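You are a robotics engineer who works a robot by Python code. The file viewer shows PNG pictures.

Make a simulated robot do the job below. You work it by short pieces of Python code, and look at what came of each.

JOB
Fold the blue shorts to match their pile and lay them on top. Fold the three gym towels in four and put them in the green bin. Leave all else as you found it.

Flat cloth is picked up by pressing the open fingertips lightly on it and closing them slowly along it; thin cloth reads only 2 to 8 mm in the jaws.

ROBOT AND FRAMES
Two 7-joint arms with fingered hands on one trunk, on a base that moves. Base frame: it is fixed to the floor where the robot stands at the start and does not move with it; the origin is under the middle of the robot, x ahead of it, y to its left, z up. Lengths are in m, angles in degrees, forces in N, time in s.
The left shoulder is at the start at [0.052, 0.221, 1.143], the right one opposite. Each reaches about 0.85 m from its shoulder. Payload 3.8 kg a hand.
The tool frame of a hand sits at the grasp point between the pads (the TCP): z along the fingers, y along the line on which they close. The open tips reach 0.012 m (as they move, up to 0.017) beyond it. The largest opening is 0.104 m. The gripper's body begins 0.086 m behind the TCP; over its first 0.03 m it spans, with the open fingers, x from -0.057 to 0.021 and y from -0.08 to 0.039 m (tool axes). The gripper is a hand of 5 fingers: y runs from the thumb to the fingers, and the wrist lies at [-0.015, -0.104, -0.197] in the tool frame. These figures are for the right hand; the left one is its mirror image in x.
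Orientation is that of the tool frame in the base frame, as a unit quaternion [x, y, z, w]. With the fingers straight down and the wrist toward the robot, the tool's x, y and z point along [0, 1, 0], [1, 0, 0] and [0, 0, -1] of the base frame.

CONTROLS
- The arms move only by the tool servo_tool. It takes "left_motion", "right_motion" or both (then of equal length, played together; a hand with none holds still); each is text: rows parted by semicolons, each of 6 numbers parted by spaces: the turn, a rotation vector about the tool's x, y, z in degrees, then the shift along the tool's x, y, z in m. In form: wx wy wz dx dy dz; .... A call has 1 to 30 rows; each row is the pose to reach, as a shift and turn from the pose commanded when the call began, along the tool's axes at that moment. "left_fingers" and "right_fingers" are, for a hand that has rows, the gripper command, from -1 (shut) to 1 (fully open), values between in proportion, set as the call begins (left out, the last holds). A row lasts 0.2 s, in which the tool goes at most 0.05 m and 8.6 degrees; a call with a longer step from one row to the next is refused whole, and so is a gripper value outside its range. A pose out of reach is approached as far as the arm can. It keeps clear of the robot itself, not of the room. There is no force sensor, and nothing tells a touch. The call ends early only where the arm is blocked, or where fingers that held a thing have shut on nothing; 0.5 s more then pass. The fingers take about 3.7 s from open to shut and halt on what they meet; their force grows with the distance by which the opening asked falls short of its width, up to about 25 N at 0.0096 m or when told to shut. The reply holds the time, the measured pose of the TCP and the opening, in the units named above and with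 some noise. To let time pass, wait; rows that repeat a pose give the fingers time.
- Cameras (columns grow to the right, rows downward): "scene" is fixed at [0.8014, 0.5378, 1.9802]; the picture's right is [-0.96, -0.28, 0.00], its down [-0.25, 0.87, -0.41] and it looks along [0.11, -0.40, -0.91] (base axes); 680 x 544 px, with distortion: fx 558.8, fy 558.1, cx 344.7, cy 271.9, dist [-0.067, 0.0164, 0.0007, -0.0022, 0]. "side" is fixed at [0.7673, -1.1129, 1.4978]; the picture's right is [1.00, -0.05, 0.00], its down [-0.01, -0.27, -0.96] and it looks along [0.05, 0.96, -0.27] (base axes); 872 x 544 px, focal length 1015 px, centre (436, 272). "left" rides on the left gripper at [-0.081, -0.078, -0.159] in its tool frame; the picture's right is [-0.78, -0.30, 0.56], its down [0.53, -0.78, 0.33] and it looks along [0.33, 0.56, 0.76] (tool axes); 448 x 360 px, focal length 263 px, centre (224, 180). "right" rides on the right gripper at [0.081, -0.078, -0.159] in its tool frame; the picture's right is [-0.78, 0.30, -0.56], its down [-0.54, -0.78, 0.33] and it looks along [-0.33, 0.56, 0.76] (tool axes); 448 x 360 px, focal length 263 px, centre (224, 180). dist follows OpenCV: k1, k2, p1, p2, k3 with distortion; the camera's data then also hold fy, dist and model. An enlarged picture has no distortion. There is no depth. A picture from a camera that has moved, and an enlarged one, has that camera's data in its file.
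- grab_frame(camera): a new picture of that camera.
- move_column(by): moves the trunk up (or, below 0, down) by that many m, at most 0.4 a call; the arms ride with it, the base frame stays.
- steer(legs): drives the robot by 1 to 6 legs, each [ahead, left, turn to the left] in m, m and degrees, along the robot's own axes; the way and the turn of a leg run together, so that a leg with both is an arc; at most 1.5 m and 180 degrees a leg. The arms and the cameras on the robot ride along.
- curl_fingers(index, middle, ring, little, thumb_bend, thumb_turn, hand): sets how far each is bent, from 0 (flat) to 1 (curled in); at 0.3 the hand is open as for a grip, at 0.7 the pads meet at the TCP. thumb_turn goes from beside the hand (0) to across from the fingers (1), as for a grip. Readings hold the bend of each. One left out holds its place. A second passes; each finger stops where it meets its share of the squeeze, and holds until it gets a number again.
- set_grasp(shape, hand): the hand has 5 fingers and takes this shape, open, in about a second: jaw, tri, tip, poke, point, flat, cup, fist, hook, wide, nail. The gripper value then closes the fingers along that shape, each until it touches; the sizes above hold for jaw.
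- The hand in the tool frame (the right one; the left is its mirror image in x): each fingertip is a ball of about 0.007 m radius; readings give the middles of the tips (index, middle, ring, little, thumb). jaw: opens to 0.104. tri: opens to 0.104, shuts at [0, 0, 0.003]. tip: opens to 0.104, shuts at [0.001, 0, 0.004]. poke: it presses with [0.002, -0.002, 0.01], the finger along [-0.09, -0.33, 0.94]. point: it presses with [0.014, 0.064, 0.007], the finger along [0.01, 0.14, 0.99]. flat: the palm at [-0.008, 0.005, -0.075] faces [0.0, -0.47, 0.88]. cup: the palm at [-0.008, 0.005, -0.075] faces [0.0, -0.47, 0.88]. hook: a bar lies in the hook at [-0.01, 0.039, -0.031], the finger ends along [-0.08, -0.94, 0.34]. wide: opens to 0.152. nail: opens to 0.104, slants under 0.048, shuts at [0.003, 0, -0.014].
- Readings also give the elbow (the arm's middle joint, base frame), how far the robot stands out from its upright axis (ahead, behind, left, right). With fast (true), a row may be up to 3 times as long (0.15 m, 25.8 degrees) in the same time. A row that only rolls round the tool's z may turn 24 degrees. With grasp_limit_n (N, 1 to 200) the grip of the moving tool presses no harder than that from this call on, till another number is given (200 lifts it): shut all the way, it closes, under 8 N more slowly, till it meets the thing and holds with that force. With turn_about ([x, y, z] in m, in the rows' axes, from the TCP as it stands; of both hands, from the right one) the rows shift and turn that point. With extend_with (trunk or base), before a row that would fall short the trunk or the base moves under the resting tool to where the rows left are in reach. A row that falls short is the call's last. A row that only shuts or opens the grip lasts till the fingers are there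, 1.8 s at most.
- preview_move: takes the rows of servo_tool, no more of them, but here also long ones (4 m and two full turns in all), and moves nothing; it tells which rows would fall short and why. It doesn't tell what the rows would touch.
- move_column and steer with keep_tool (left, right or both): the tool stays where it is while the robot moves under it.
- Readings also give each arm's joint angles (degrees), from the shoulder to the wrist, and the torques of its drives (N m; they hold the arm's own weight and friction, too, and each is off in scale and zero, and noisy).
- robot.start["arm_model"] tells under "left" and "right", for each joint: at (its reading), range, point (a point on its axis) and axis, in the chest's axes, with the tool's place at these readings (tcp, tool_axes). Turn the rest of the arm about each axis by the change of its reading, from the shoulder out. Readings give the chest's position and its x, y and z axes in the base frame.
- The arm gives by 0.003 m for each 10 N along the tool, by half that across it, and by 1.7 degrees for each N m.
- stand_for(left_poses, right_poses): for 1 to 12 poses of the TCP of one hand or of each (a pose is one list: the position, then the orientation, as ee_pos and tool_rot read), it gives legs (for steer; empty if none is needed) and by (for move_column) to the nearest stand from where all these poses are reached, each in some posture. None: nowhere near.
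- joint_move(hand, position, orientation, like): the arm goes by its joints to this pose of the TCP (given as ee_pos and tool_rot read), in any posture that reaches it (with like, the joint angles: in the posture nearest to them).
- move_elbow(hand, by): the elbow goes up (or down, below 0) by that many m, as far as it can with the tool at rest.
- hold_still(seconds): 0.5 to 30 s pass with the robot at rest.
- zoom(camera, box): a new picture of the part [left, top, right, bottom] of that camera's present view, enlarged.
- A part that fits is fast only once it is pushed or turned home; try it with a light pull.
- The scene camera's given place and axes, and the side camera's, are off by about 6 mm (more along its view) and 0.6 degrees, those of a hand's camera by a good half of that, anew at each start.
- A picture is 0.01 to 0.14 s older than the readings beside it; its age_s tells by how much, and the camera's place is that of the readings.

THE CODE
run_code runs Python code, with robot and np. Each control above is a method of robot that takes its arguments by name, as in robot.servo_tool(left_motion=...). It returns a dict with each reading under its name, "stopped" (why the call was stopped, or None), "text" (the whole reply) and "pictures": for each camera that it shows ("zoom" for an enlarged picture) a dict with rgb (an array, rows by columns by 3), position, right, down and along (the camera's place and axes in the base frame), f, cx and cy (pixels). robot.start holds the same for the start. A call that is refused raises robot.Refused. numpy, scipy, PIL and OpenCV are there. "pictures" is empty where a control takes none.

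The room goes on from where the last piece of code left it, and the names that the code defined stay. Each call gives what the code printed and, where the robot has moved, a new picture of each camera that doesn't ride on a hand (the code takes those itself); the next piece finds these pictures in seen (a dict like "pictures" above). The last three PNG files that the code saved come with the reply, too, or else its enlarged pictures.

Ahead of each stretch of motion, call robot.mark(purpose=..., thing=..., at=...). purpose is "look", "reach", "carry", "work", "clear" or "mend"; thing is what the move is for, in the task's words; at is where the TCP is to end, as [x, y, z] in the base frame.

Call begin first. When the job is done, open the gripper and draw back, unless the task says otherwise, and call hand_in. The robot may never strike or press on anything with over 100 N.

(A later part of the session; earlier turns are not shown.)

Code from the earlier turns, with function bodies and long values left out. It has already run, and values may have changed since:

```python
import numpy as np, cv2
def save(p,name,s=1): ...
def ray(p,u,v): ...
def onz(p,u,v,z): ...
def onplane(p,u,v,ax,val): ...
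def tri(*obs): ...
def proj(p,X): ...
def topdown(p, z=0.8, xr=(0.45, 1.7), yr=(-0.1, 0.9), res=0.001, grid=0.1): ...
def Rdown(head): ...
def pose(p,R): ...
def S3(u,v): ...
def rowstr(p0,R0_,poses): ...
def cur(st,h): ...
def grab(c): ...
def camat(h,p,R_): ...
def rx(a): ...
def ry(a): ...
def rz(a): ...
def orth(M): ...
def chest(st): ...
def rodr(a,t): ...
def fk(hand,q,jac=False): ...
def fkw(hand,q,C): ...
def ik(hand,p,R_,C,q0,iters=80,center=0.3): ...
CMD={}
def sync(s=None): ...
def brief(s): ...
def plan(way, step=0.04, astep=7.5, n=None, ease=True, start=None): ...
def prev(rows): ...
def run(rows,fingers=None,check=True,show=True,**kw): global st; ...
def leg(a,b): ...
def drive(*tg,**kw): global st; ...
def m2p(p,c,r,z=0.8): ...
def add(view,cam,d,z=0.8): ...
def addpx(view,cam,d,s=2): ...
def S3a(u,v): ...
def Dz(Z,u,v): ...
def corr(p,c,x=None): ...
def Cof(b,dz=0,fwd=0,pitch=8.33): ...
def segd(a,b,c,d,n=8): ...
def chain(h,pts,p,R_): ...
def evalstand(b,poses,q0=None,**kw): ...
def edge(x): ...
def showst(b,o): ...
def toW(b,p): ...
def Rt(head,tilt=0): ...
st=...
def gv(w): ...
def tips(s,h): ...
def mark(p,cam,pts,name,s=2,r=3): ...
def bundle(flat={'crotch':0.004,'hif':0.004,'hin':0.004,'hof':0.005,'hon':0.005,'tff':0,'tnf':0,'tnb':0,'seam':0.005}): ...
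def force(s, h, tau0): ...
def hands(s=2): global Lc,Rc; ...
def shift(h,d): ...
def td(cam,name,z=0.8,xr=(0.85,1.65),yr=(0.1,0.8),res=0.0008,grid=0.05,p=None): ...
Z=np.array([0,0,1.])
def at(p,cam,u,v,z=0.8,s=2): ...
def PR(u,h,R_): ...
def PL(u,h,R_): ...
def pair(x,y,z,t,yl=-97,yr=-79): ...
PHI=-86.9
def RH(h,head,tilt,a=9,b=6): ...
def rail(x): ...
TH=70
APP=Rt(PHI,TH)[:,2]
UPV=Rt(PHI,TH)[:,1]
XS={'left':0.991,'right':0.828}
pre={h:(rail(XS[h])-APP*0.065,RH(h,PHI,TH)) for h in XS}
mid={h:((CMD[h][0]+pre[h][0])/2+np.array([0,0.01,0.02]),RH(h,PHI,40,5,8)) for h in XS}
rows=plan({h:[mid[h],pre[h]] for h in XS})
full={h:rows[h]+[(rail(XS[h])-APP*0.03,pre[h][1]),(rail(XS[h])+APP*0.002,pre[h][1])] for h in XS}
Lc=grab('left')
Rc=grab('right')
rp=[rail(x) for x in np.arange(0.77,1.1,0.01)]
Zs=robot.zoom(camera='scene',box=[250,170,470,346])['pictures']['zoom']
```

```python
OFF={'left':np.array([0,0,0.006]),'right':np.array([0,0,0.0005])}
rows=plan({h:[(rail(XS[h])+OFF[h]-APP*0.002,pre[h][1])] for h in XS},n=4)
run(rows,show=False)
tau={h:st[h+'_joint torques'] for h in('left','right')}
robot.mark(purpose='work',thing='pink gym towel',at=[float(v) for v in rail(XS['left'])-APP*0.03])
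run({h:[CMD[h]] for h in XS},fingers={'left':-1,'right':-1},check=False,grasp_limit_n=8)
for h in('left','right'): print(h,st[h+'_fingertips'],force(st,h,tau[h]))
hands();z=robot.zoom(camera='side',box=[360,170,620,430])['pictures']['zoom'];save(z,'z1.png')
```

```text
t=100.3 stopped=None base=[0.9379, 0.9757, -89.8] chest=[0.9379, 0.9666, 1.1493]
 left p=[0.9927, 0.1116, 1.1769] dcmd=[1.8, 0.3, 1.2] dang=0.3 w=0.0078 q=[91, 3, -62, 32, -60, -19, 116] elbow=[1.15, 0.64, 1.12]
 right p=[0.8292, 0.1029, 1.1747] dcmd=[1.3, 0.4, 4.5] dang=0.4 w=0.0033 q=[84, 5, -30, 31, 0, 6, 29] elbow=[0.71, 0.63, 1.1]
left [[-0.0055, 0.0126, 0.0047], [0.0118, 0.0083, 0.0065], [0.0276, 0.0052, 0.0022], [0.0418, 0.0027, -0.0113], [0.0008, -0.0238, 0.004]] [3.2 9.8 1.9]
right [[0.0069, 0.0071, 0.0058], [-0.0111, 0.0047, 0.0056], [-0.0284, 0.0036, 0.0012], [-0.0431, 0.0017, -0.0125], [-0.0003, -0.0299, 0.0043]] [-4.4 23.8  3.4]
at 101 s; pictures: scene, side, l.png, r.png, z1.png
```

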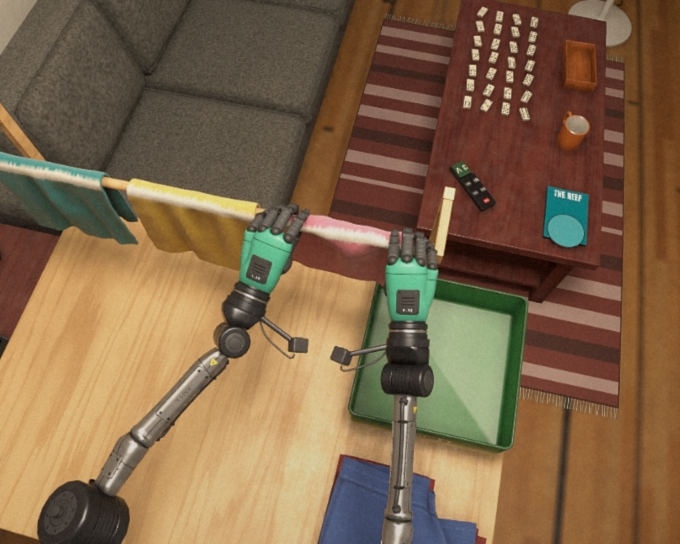

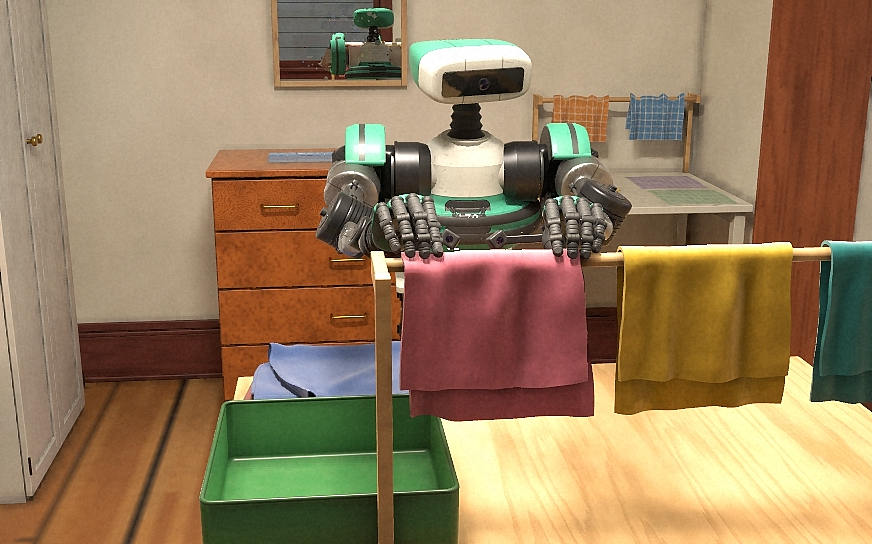

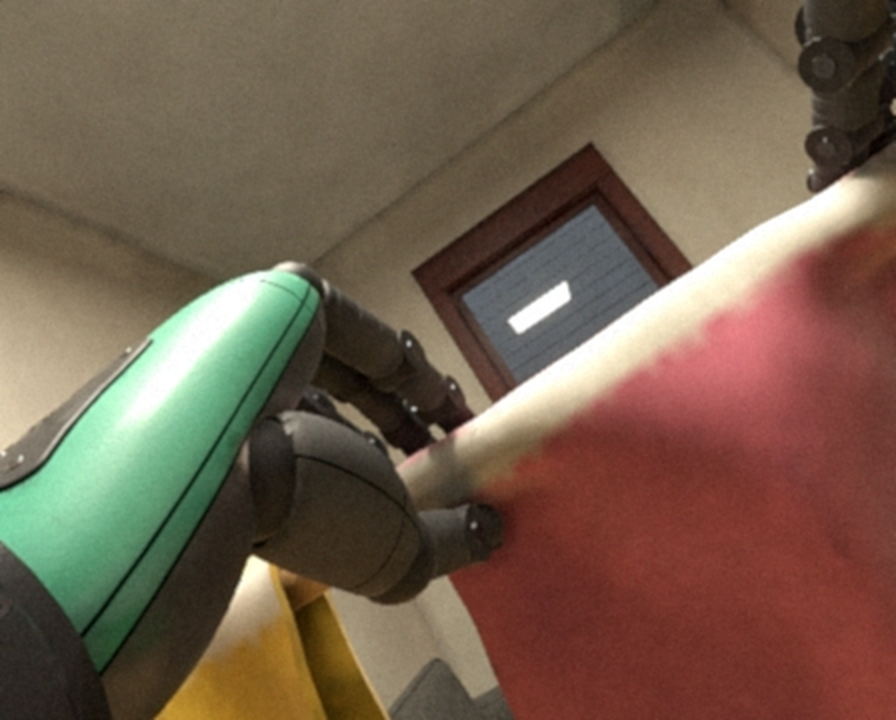

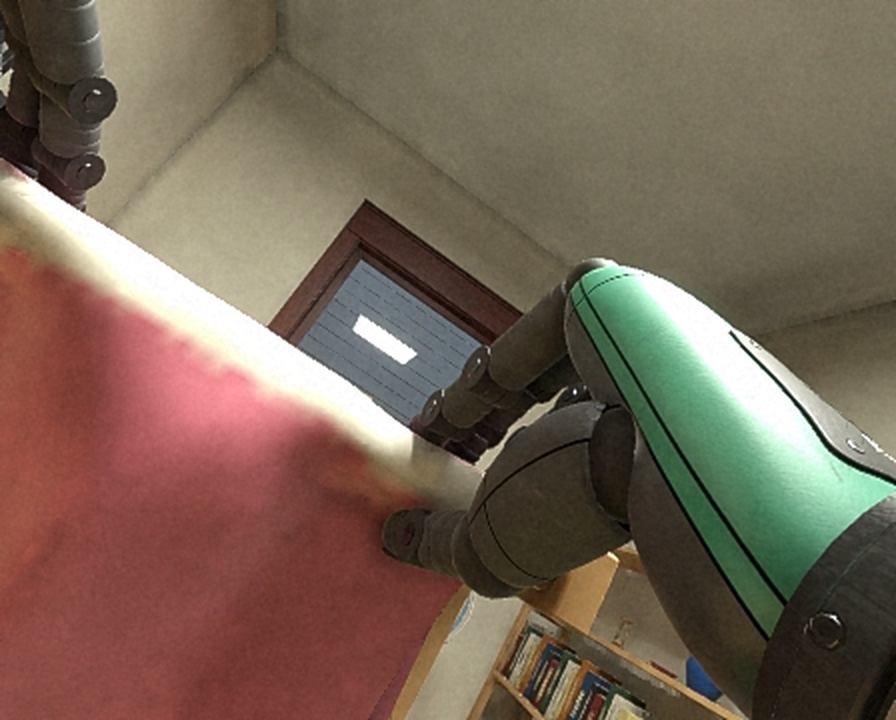

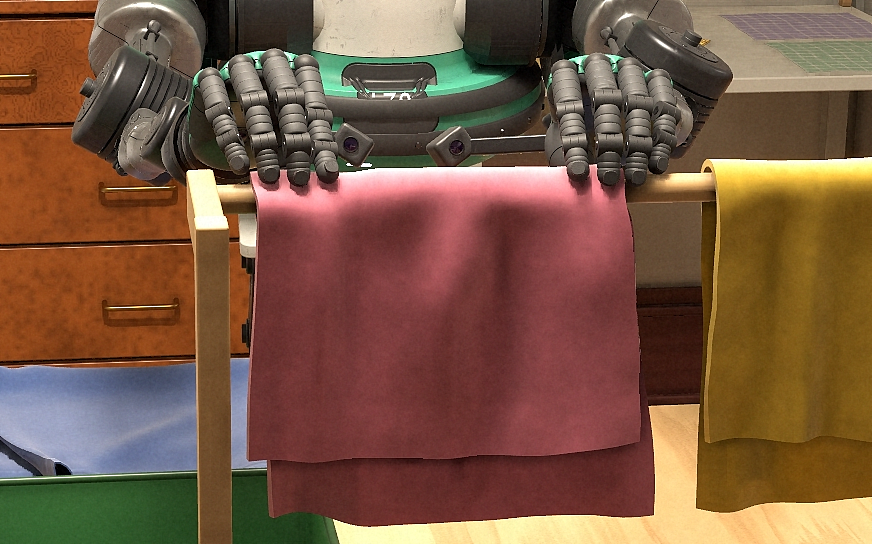

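```python
print(tips(st,'left').round(4),tips(st,'right').round(4))
ds=np.array([0.003,0.006,0.009,0.012,0.0145,0.017,0.019,0.021,0.023,0.025])
rows={'left':[shift('left',-APP*d-UPV*0.001*d/0.025) for d in ds],'right':[shift('right',-APP*d-UPV*0.001*d/0.025) for d in ds]}
run(rows,check=False)
for h in('left','right'): print(h,st[h+'_fingertips'],force(st,h,tau[h]))
hands();z=robot.zoom(camera='side',box=[360,170,620,430])['pictures']['zoom'];save(z,'z1.png')
```

```text
[[0.9857 0.1037 1.1869]
 [1.003  0.1013 1.183 ]
 [1.0194 0.1044 1.1823]
 [1.035  0.1161 1.1852]
 [0.9951 0.1156 1.1532]] [[0.838  0.097  1.1791]
 [0.8202 0.0937 1.1778]
 [0.8023 0.094  1.1791]
 [0.785  0.1037 1.1827]
 [0.826  0.1083 1.1451]]
t=103.9 stopped=None base=[0.9379, 0.9756, -89.8] chest=[0.938, 0.966, 1.1489]
 left p=[0.9903, 0.1349, 1.1836] dcmd=[0.7, -0.2, 0.3] dang=0.2 w=0.0000 q=[87, 10, -62, 49, -43, -25, 98] elbow=[1.19, 0.64, 1.1]
 right p=[0.8278, 0.1265, 1.1783] dcmd=[1.2, 0.2, 0.5] dang=0.4 w=0.0000 q=[76, 10, -30, 49, 0, -3, 29] elbow=[0.68, 0.65, 1.06]
left [[-0.0051, 0.0055, 0.0045], [0.0123, 0.0017, 0.0042], [0.0266, -0.0004, 0.0004], [0.0422, 0.0034, -0.0137], [-0.0001, -0.0137, 0.0025]] [0.5 4.3 0.4]
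right [[0.0072, 0.0014, 0.0037], [-0.0116, 0.0023, 0.0048], [-0.0284, -0.0001, -0.0016], [-0.0431, 0.0017, -0.0125], [0.0014, -0.0168, 0.0032]] [0.7 1.5 1.3]
at 105 s; pictures: scene, side, l.png, r.png, z1.png
```

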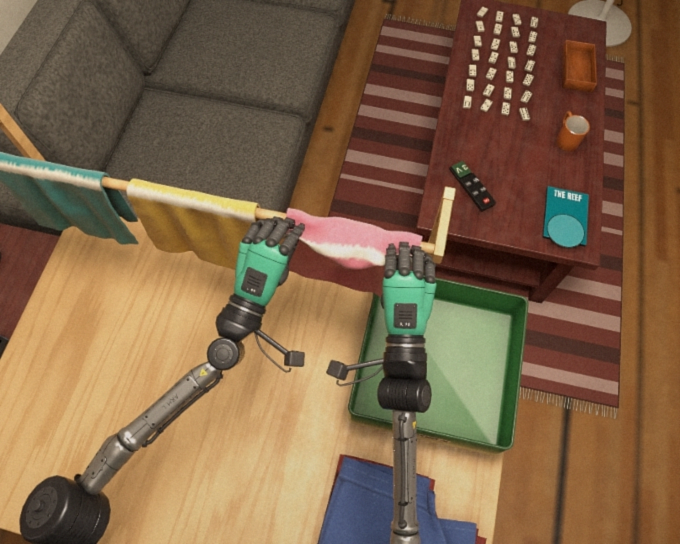

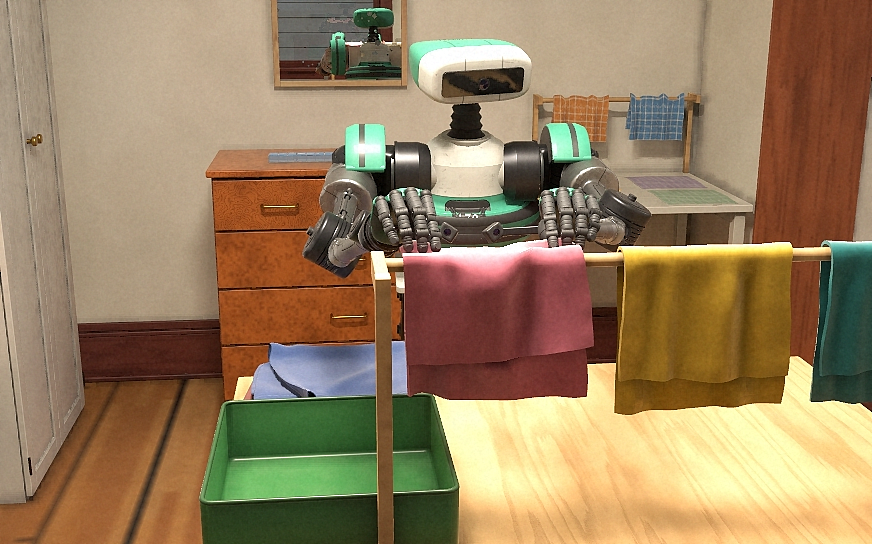

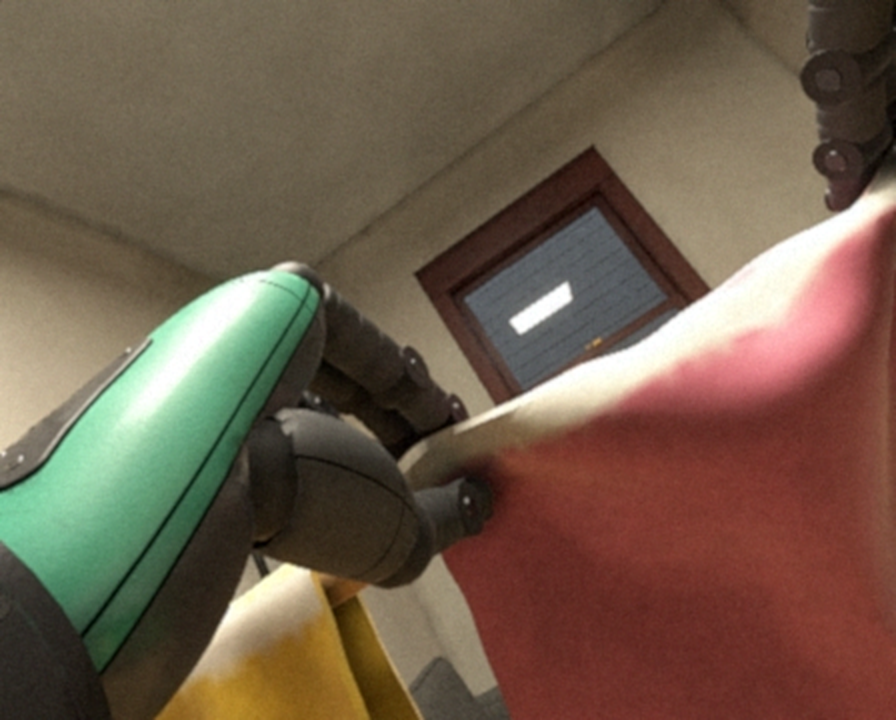

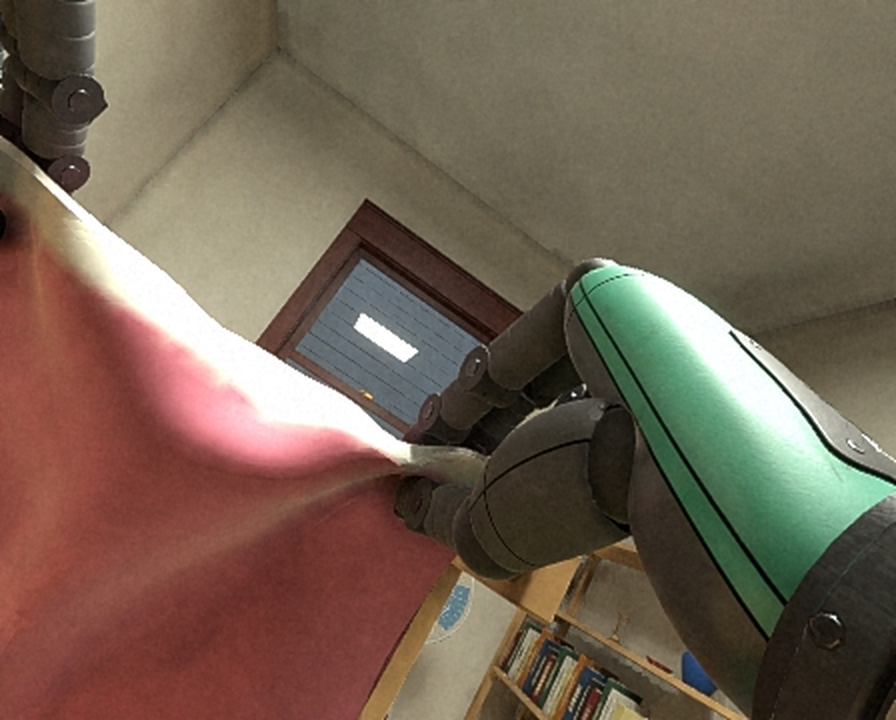

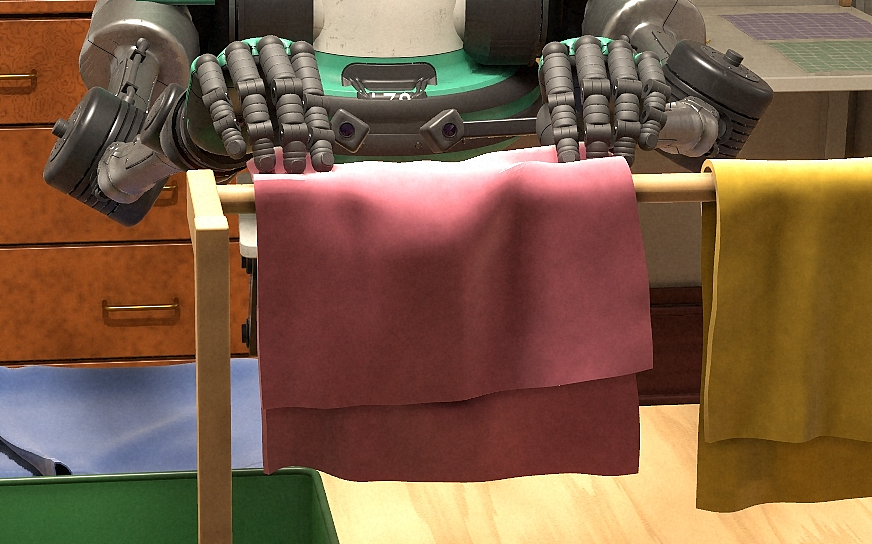

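```python
def pairT(c,head,tilt,half,a=9,b=6,dz=0.005):
    s=np.array([-np.sin(np.radians(head)),np.cos(np.radians(head)),0])
    c=np.array(c,float)
    return {'left':(c+s*half+Z*dz,RH('left',head,tilt,a,b)),'right':(c-s*half,RH('right',head,tilt,a,b))}
def ways(L): return {h:[w[h] for w in L] for h in('left','right')}
c0=(CMD['left'][0]+CMD['right'][0])/2;print(c0,np.linalg.norm(CMD['left'][0]-CMD['right'][0]))
robot.mark(purpose='carry',thing='pink gym towel',at=[1.08,0.51,0.84])
rows=plan(ways([pairT([0.906,0.19,1.215],PHI,60,0.085),pairT([0.902,0.28,1.235],PHI,42,0.086),pairT([0.915,0.345,1.20],PHI+3,28,0.086),pairT([0.96,0.37,1.13],PHI+10,17,0.086)]),step=0.035)
print(len(rows['left']))
run(rows,fingers={'left':-1,'right':-1},grasp_limit_n=200)
hands();z=robot.zoom(camera='side',box=[380,190,660,450])['pictures']['zoom'];save(z,'z1.png')
```

```text
[0.90810943 0.13071189 1.18054485] 0.1633301111369242
11
t=107.4 stopped=None base=[0.9379, 0.9757, -89.8] chest=[0.9379, 0.966, 1.15]
 left p=[1.0452, 0.3889, 1.1347] dcmd=[1.4, -0.6, -0.3] dang=0.1 w=0.0000 q=[98, 41, -65, 108, 48, -87, 67] elbow=[1.33, 0.69, 1.15]
 right p=[0.8775, 0.3501, 1.1297] dcmd=[1.3, -0.4, -0.3] dang=0.2 w=0.0000 q=[82, 30, -44, 95, 52, -77, 31] elbow=[0.59, 0.67, 1.09]
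at 108 s; pictures: scene, side, l.png, r.png, z1.png
```

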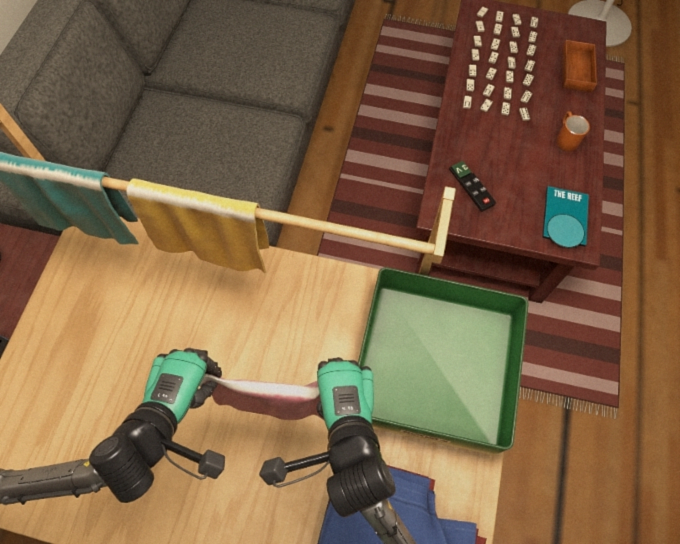

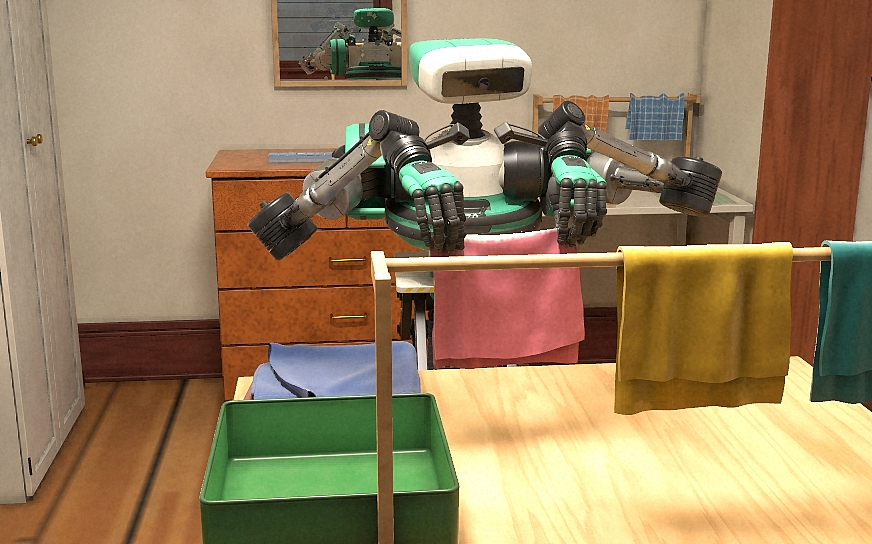

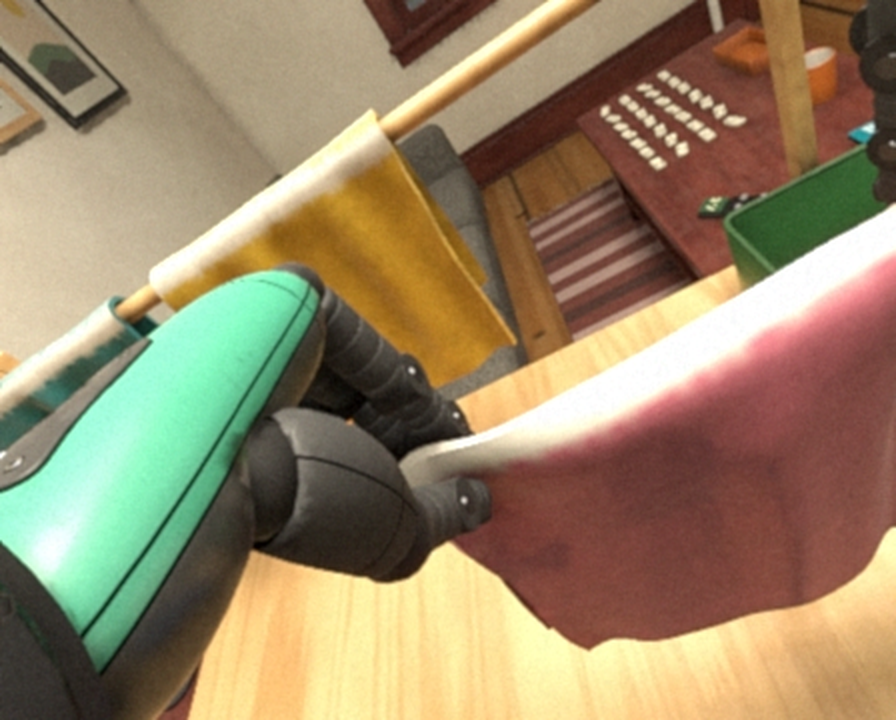

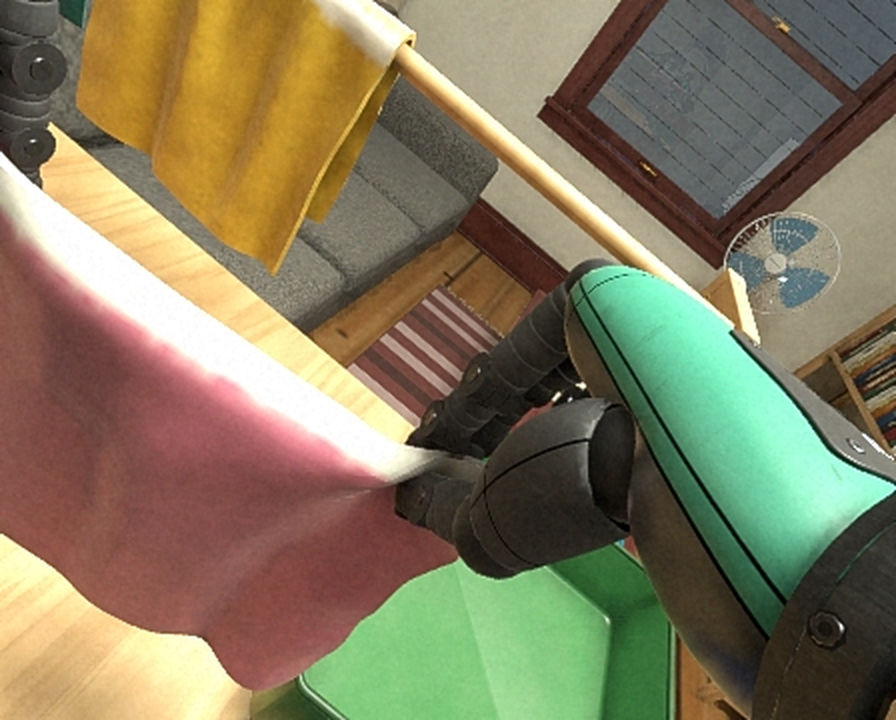

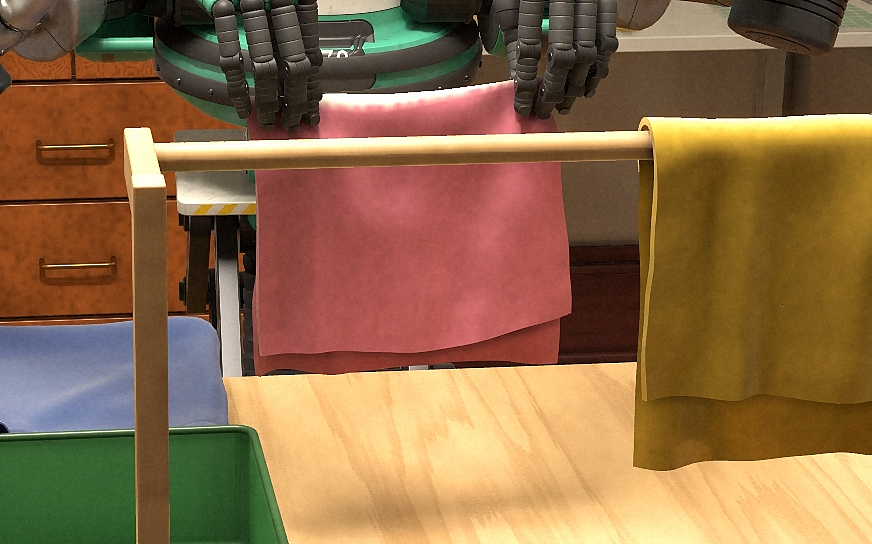

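```python
def fdir(head): return np.array([np.cos(np.radians(head)),np.sin(np.radians(head)),0])
def laydown(S,head,half,ztouch=0.995,pre=[]):
    f=fdir(head);S=np.array([S[0],S[1],0]);k=ztouch-0.995
    P=lambda d,z,t:pairT(S+f*d+Z*z,head,t,half)
    a=plan(ways(pre+[P(0.118,1.025+k,8)]),step=0.04)
    b=plan(ways([P(0.108,0.993+k,9),P(0.06,0.948+k*0.7,14),P(-0.02,0.874,24),P(-0.072,0.832,32)]),step=0.024,start={h:a[h][-1] for h in a})
    return {h:a[h]+b[h] for h in a}
rows=laydown((1.09,0.38),-42,0.086,pre=[pairT([1.09,0.345,1.075],-58,11,0.086)])
print(len(rows['left']),prev(rows))
```

```text
22 right hand would fall short: row 7, 8, 9, 10, 11, 12, 13, 14 (row 7: the arm is stretched; short by 0.026 m and 3.0 degrees; another posture of the arm reaches the last pose; with extend_with the robot looks for a place from which the rows are in reach)
at 111 s; pictures: scene, side
```

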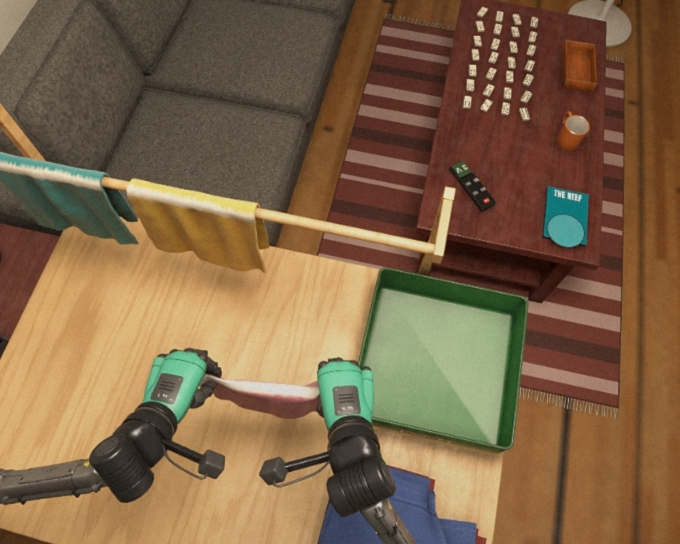

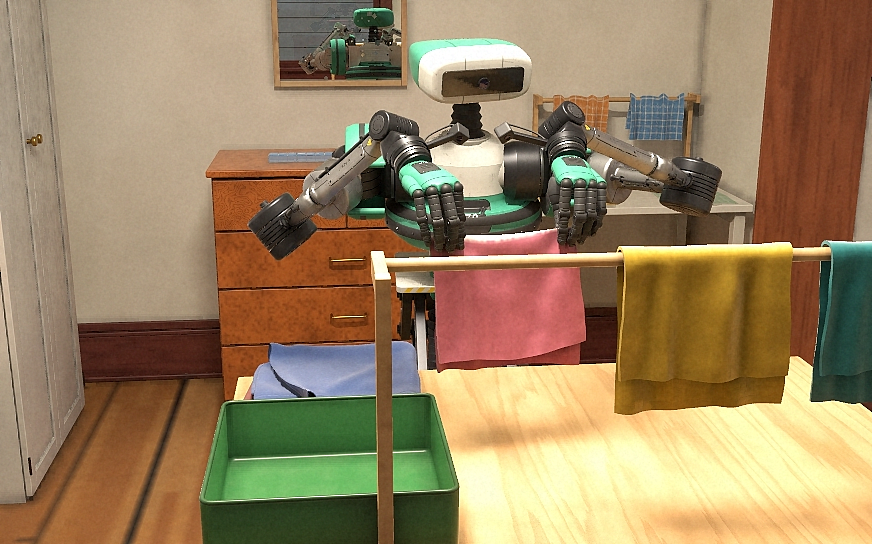

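```python
def laydown(S,head,half,ztouch=0.995,pre=[],t0=15):
    f=fdir(head);S=np.array([S[0],S[1],0]);k=ztouch-0.995
    P=lambda d,z,t:pairT(S+f*d+Z*z,head,t,half)
    a=plan(ways(pre+[P(0.118,1.025+k,t0)]),step=0.04)
    b=plan(ways([P(0.108,0.993+k,t0+1),P(0.06,0.948+k*0.7,t0+4),P(-0.02,0.874,26),P(-0.072,0.832,30)]),step=0.024,start={h:a[h][-1] for h in a})
    return {h:a[h]+b[h] for h in a}
def pv(rows):
    r=robot.preview_move(**{h+'_motion':rowstr(*CMD[h],v) for h,v in rows.items()})
    return ' | '.join(l[:150] for l in r['text'].split('\n') if 'fingertips at' not in l)
for S,hd in(((1.06,0.44),-45),((1.05,0.46),-45),((1.06,0.44),-52),((1.08,0.47),-48)):
    rows=laydown(S,hd,0.086,pre=[pairT([1.07,0.375,1.075],-60,15,0.086)])
    ex=[pairT(np.r_[S,0]-fdir(hd)*0.11+Z*0.86,hd,10,0.086),pairT(np.r_[S,0.92],hd-45,0,0.1),pairT(np.r_[S,0.87],hd-90,0,0.085,5,14),pairT(np.r_[S,0.815],hd-90,0,0.085,5,14)]
    full={h:rows[h]+[e[h] for e in ex] for h in rows}
    print(S,hd,len(rows['left']),pv(full))
```

```text
(1.06, 0.44) -45 20 every row is in reach
(1.05, 0.46) -45 20 every row is in reach
(1.06, 0.44) -52 20 every row is in reach
(1.08, 0.47) -48 21 left hand would fall short: row 23 (row 23: joint 4 at its end (1 is at the shoulder); short by 0.18 m and 43.0 degrees; another posture of the arm re
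at 113 s; pictures: scene, side
```

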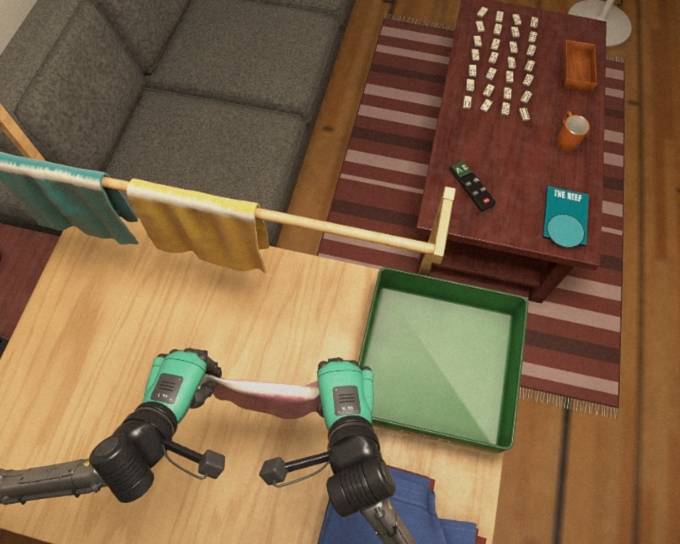

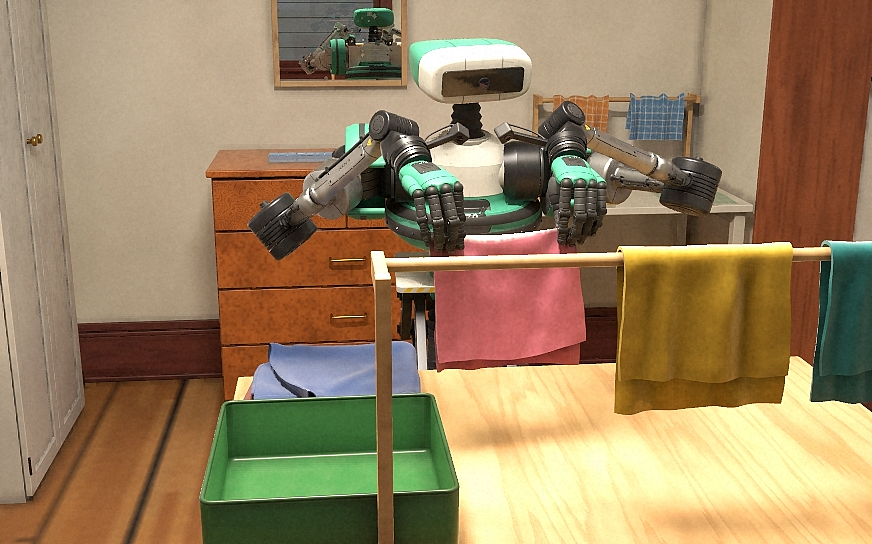

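```python
SP=(1.06,0.435);HD=-45
rows=laydown(SP,HD,0.086,pre=[pairT([1.07,0.375,1.075],-60,15,0.086)])
robot.mark(purpose='work',thing='pink gym towel',at=[float(v) for v in rows['left'][-1][0]])
run(rows)
hands();td('scene','t1.png',z=0.803,xr=(0.8,1.35),yr=(0.2,0.7),res=0.0006)
```

```text
t=117.4 stopped=None base=[0.9379, 0.9757, -89.8] chest=[0.9382, 0.966, 1.1495]
 left p=[1.0708, 0.5467, 0.8369] dcmd=[0.9, -0.0, -0.1] dang=0.3 w=0.0000 q=[102, 20, -131, 126, 30, -115, 153] elbow=[1.24, 0.65, 1.14]
 right p=[0.9486, 0.4255, 0.8322] dcmd=[0.3, 0.4, 0.2] dang=0.2 w=0.0000 q=[49, 40, -60, 96, 75, -23, -18] elbow=[0.55, 0.75, 0.97]
at 118 s; pictures: scene, side, l.png, r.png, t1.png
```

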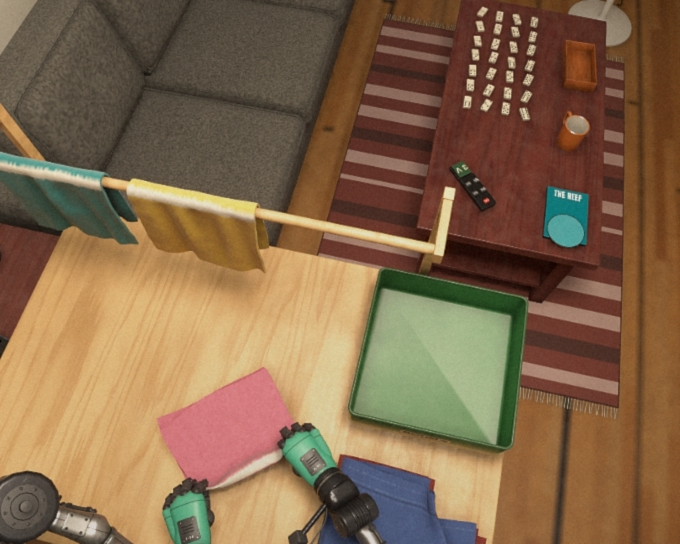

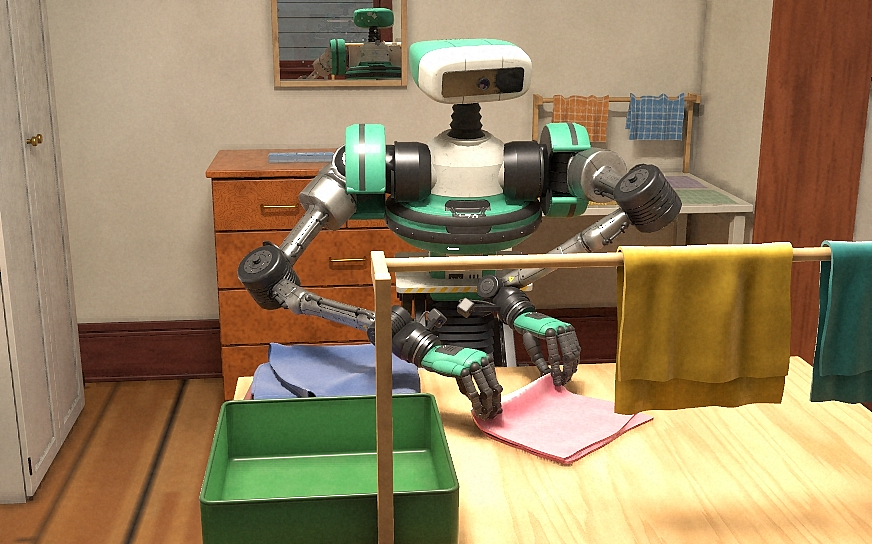

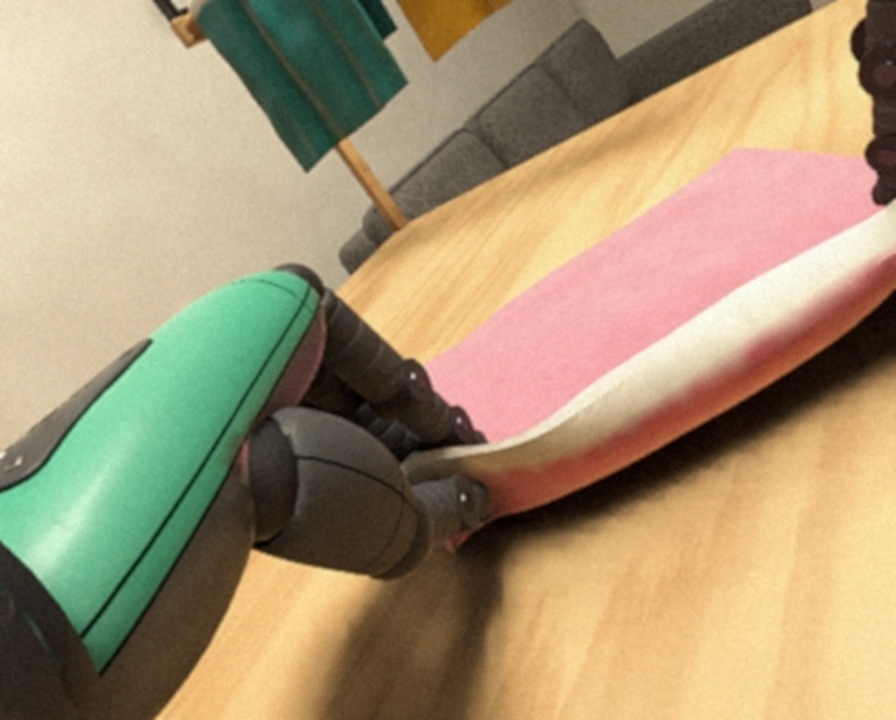

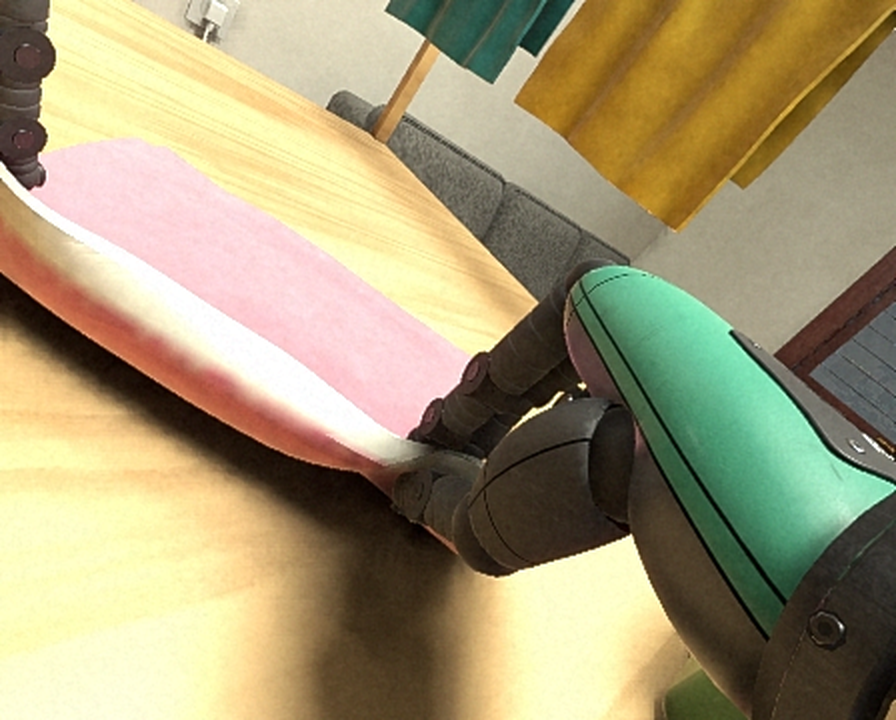

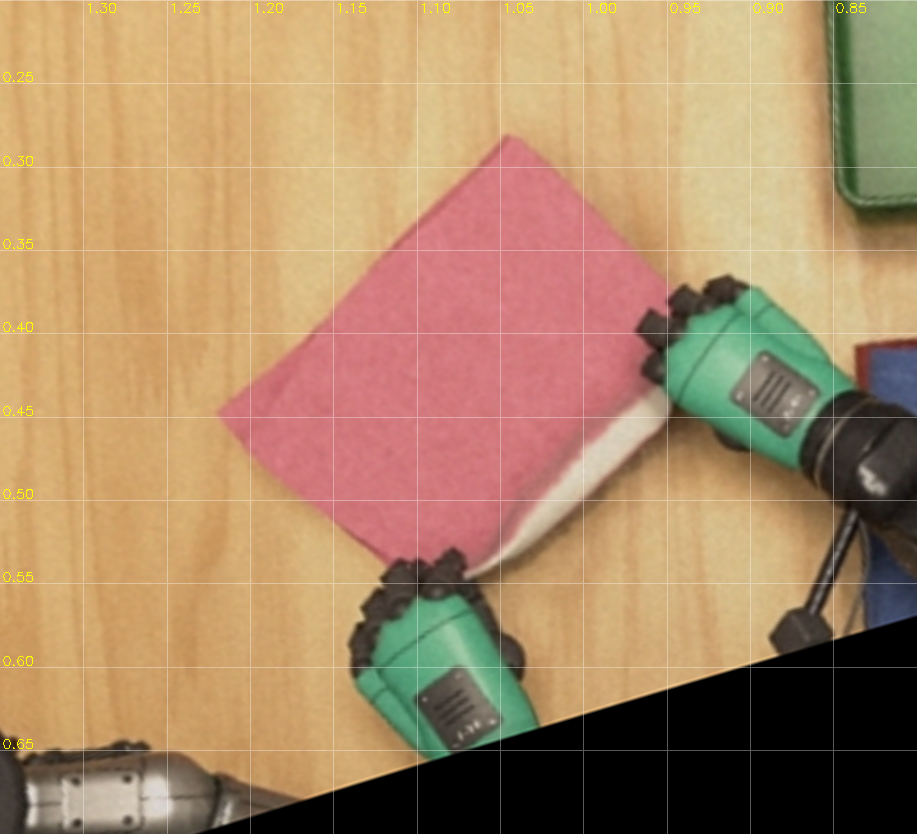

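```python
def release_and_hover(S,head,half,cen,hd2,half2):
    f=fdir(head);S=np.array([S[0],S[1],0])
    P=lambda d,z,t:pairT(S+f*d+Z*z,head,t,half)
    a=ways([P(-0.073,0.833,28),P(-0.075,0.834,25),P(-0.078,0.835,22),P(-0.082,0.837,19),P(-0.087,0.840,16),P(-0.092,0.846,13),P(-0.096,0.858,10)])
    c=np.array([cen[0],cen[1],0])
    b=plan(ways([P(-0.09,0.89,6),pairT((S-f*0.05+c)/2+Z*0.915+np.array([0.01,-0.03,0]),(head+hd2)/2,2,0.095,7,10),pairT(c+Z*0.86,hd2,0,half2,5,14)]),start={h:a[h][-1] for h in a},ease=False)
    return {h:a[h]+b[h] for h in a}
HD2=-132.5;far=np.array([1.1325,0.3635,0]);cen=far-fdir(HD2+90)*0.108
rows=release_and_hover(SP,HD,0.086,cen,HD2,0.082)
print(len(rows['left']),prev(rows))
robot.mark(purpose='reach',thing='pink gym towel',at=[float(v) for v in rows['left'][-1][0]])
run(rows,fingers={'left':gv(0.058),'right':gv(0.058)})
hands();td('scene','t1.png',z=0.803,xr=(0.8,1.35),yr=(0.2,0.7),res=0.0006)
```

```text
21 every row is in reach
t=122.3 stopped=None base=[0.9379, 0.9757, -89.8] chest=[0.9382, 0.9661, 1.1503]
 left p=[1.1136, 0.3808, 0.8646] dcmd=[0.3, -0.3, -0.4] dang=0.4 w=0.0581 q=[98, 46, -105, 76, 123, -46, -41] elbow=[1.35, 0.71, 1.14]
 right p=[0.9932, 0.4924, 0.8595] dcmd=[0.8, 0.5, -0.5] dang=0.2 w=0.0573 q=[64, 9, -73, 99, 17, -110, 99] elbow=[0.7, 0.68, 0.99]
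at 122 s; pictures: scene, side, l.png, r.png, t1.png
```

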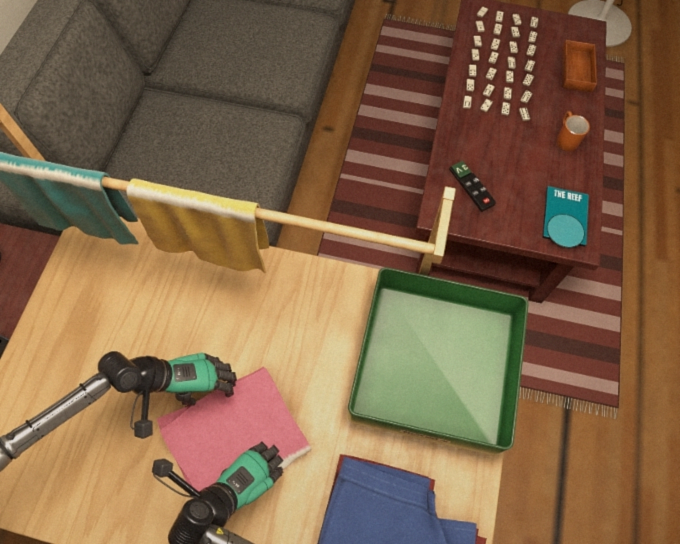

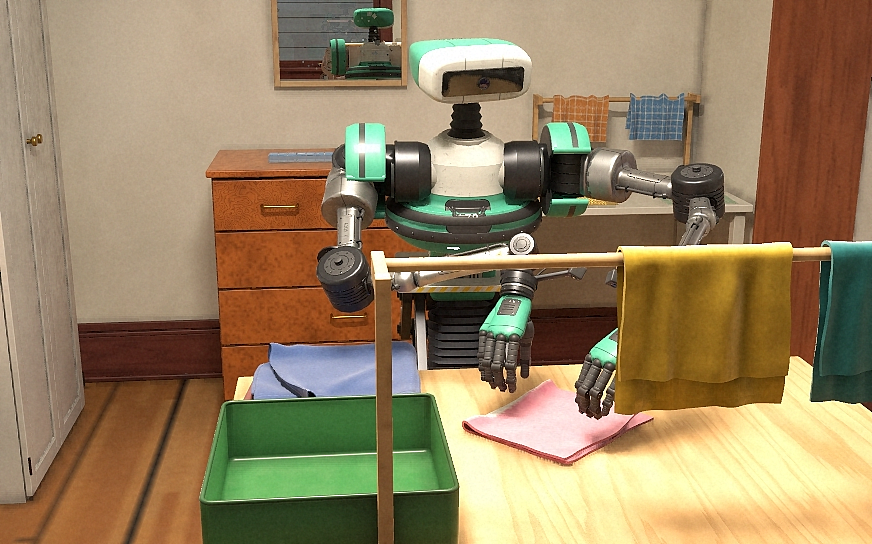

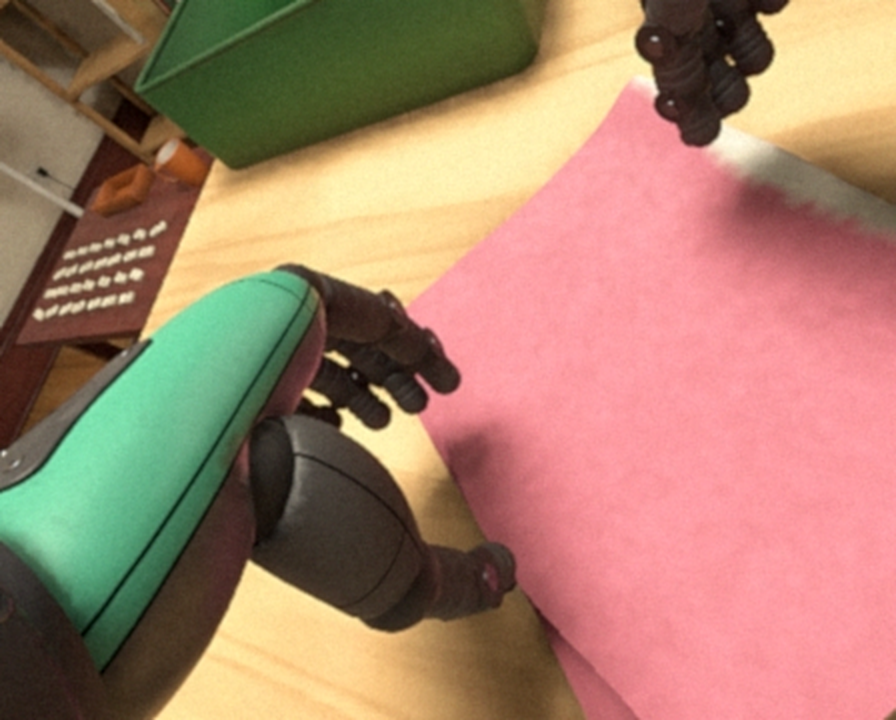

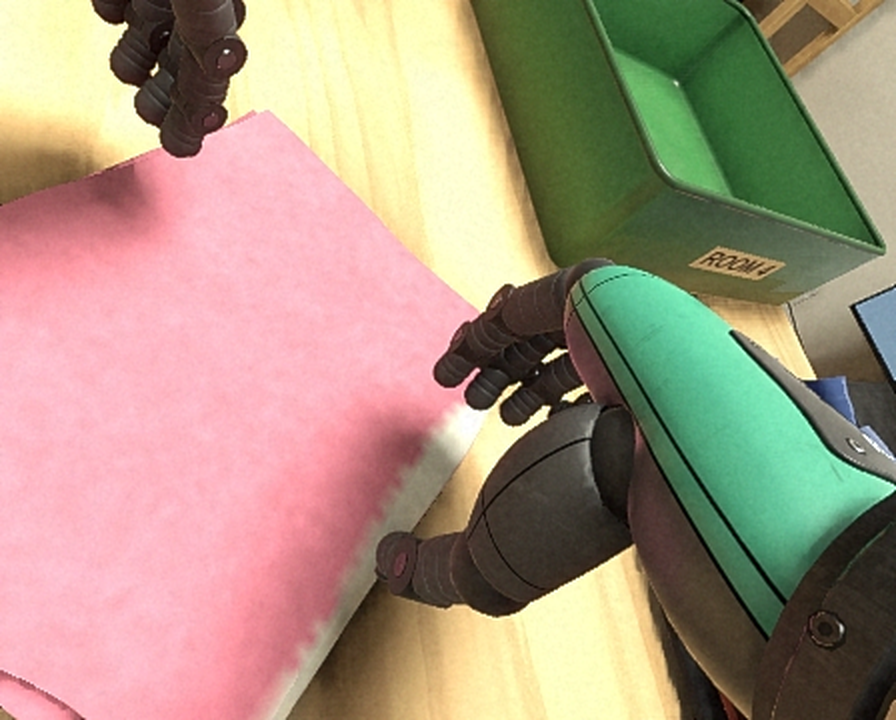

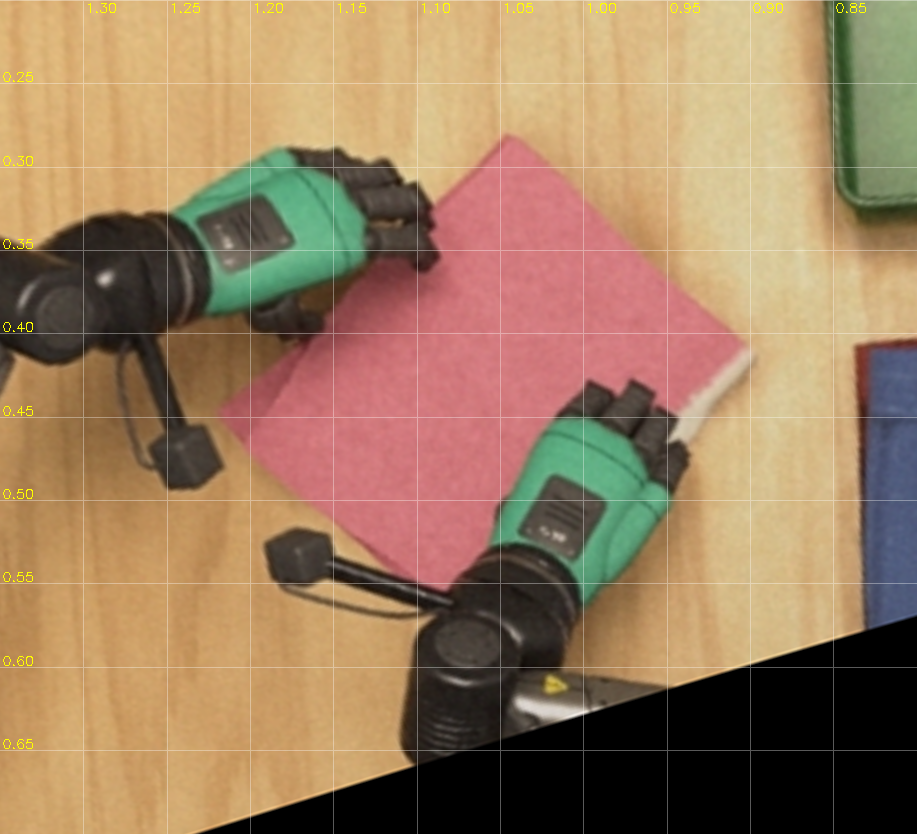

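```python
Dc=grab('side')
print('crease left',at(Dc,'side',548,381,0.812,1),'crease right',at(Dc,'side',463,423,0.81,1),at(Lc,'left',634,77,0.81))
print('crease pts',at(Rc,'right',481,427,0.806),at(Rc,'right',285,716,0.806),'far top corner',at(Rc,'right',268,111,0.803),'far edge',at(Rc,'right',0,205,0.803),at(Lc,'left',420,415,0.807),at(Lc,'left',545,615,0.807))
print(tips(st,'left').round(3),tips(st,'right').round(3))
```

```text
crease left [1.0653 0.593  0.812 ] crease right [0.8972 0.4216 0.81  ] [0.8799 0.4069 0.81  ]
crease pts [0.9294 0.464  0.806 ] [1.0339 0.5685 0.806 ] far top corner [1.0334 0.2833 0.803 ] far edge [1.1356 0.3761 0.803 ] [1.081  0.3187 0.807 ] [1.1572 0.4012 0.807 ]
[[1.08  0.366 0.862]
 [1.089 0.352 0.861]
 [1.098 0.338 0.863]
 [1.106 0.323 0.874]
 [1.144 0.401 0.86 ]] [[0.982 0.458 0.857]
 [0.966 0.465 0.855]
 [0.952 0.473 0.858]
 [0.938 0.479 0.869]
 [1.011 0.525 0.856]]
at 122 s; pictures: none, as the robot has not moved
```

```python
f=fdir(-43.2)
tau={h:st[h+'_joint torques'] for h in('left','right')}
tl=CMD['left'][0]-f*0.006;tl[2]=0.816;tr=CMD['right'][0]+f*0.008;tr[2]=0.810
rows=plan({'left':[(tl,CMD['left'][1])],'right':[(tr,CMD['right'][1])]},n=4)
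run(rows)
for h in('left','right'): print(h,force(st,h,tau[h]))
```

```text
t=123.6 stopped=None base=[0.9379, 0.9758, -89.8] chest=[0.9377, 0.9681, 1.1505]
 left p=[1.1098, 0.3844, 0.8205] dcmd=[0.8, -0.8, 4.5] dang=0.4 w=0.0585 q=[94, 44, -106, 74, 124, -41, -44] elbow=[1.34, 0.7, 1.12]
 right p=[0.999, 0.4871, 0.8143] dcmd=[0.8, 0.7, 4.3] dang=0.1 w=0.0573 q=[62, 8, -76, 93, 15, -103, 101] elbow=[0.71, 0.69, 0.98]
left [ 0.1 -2.3  4.9]
right [-0.2 -0.4  6.6]
at 124 s; pictures: scene, side
```

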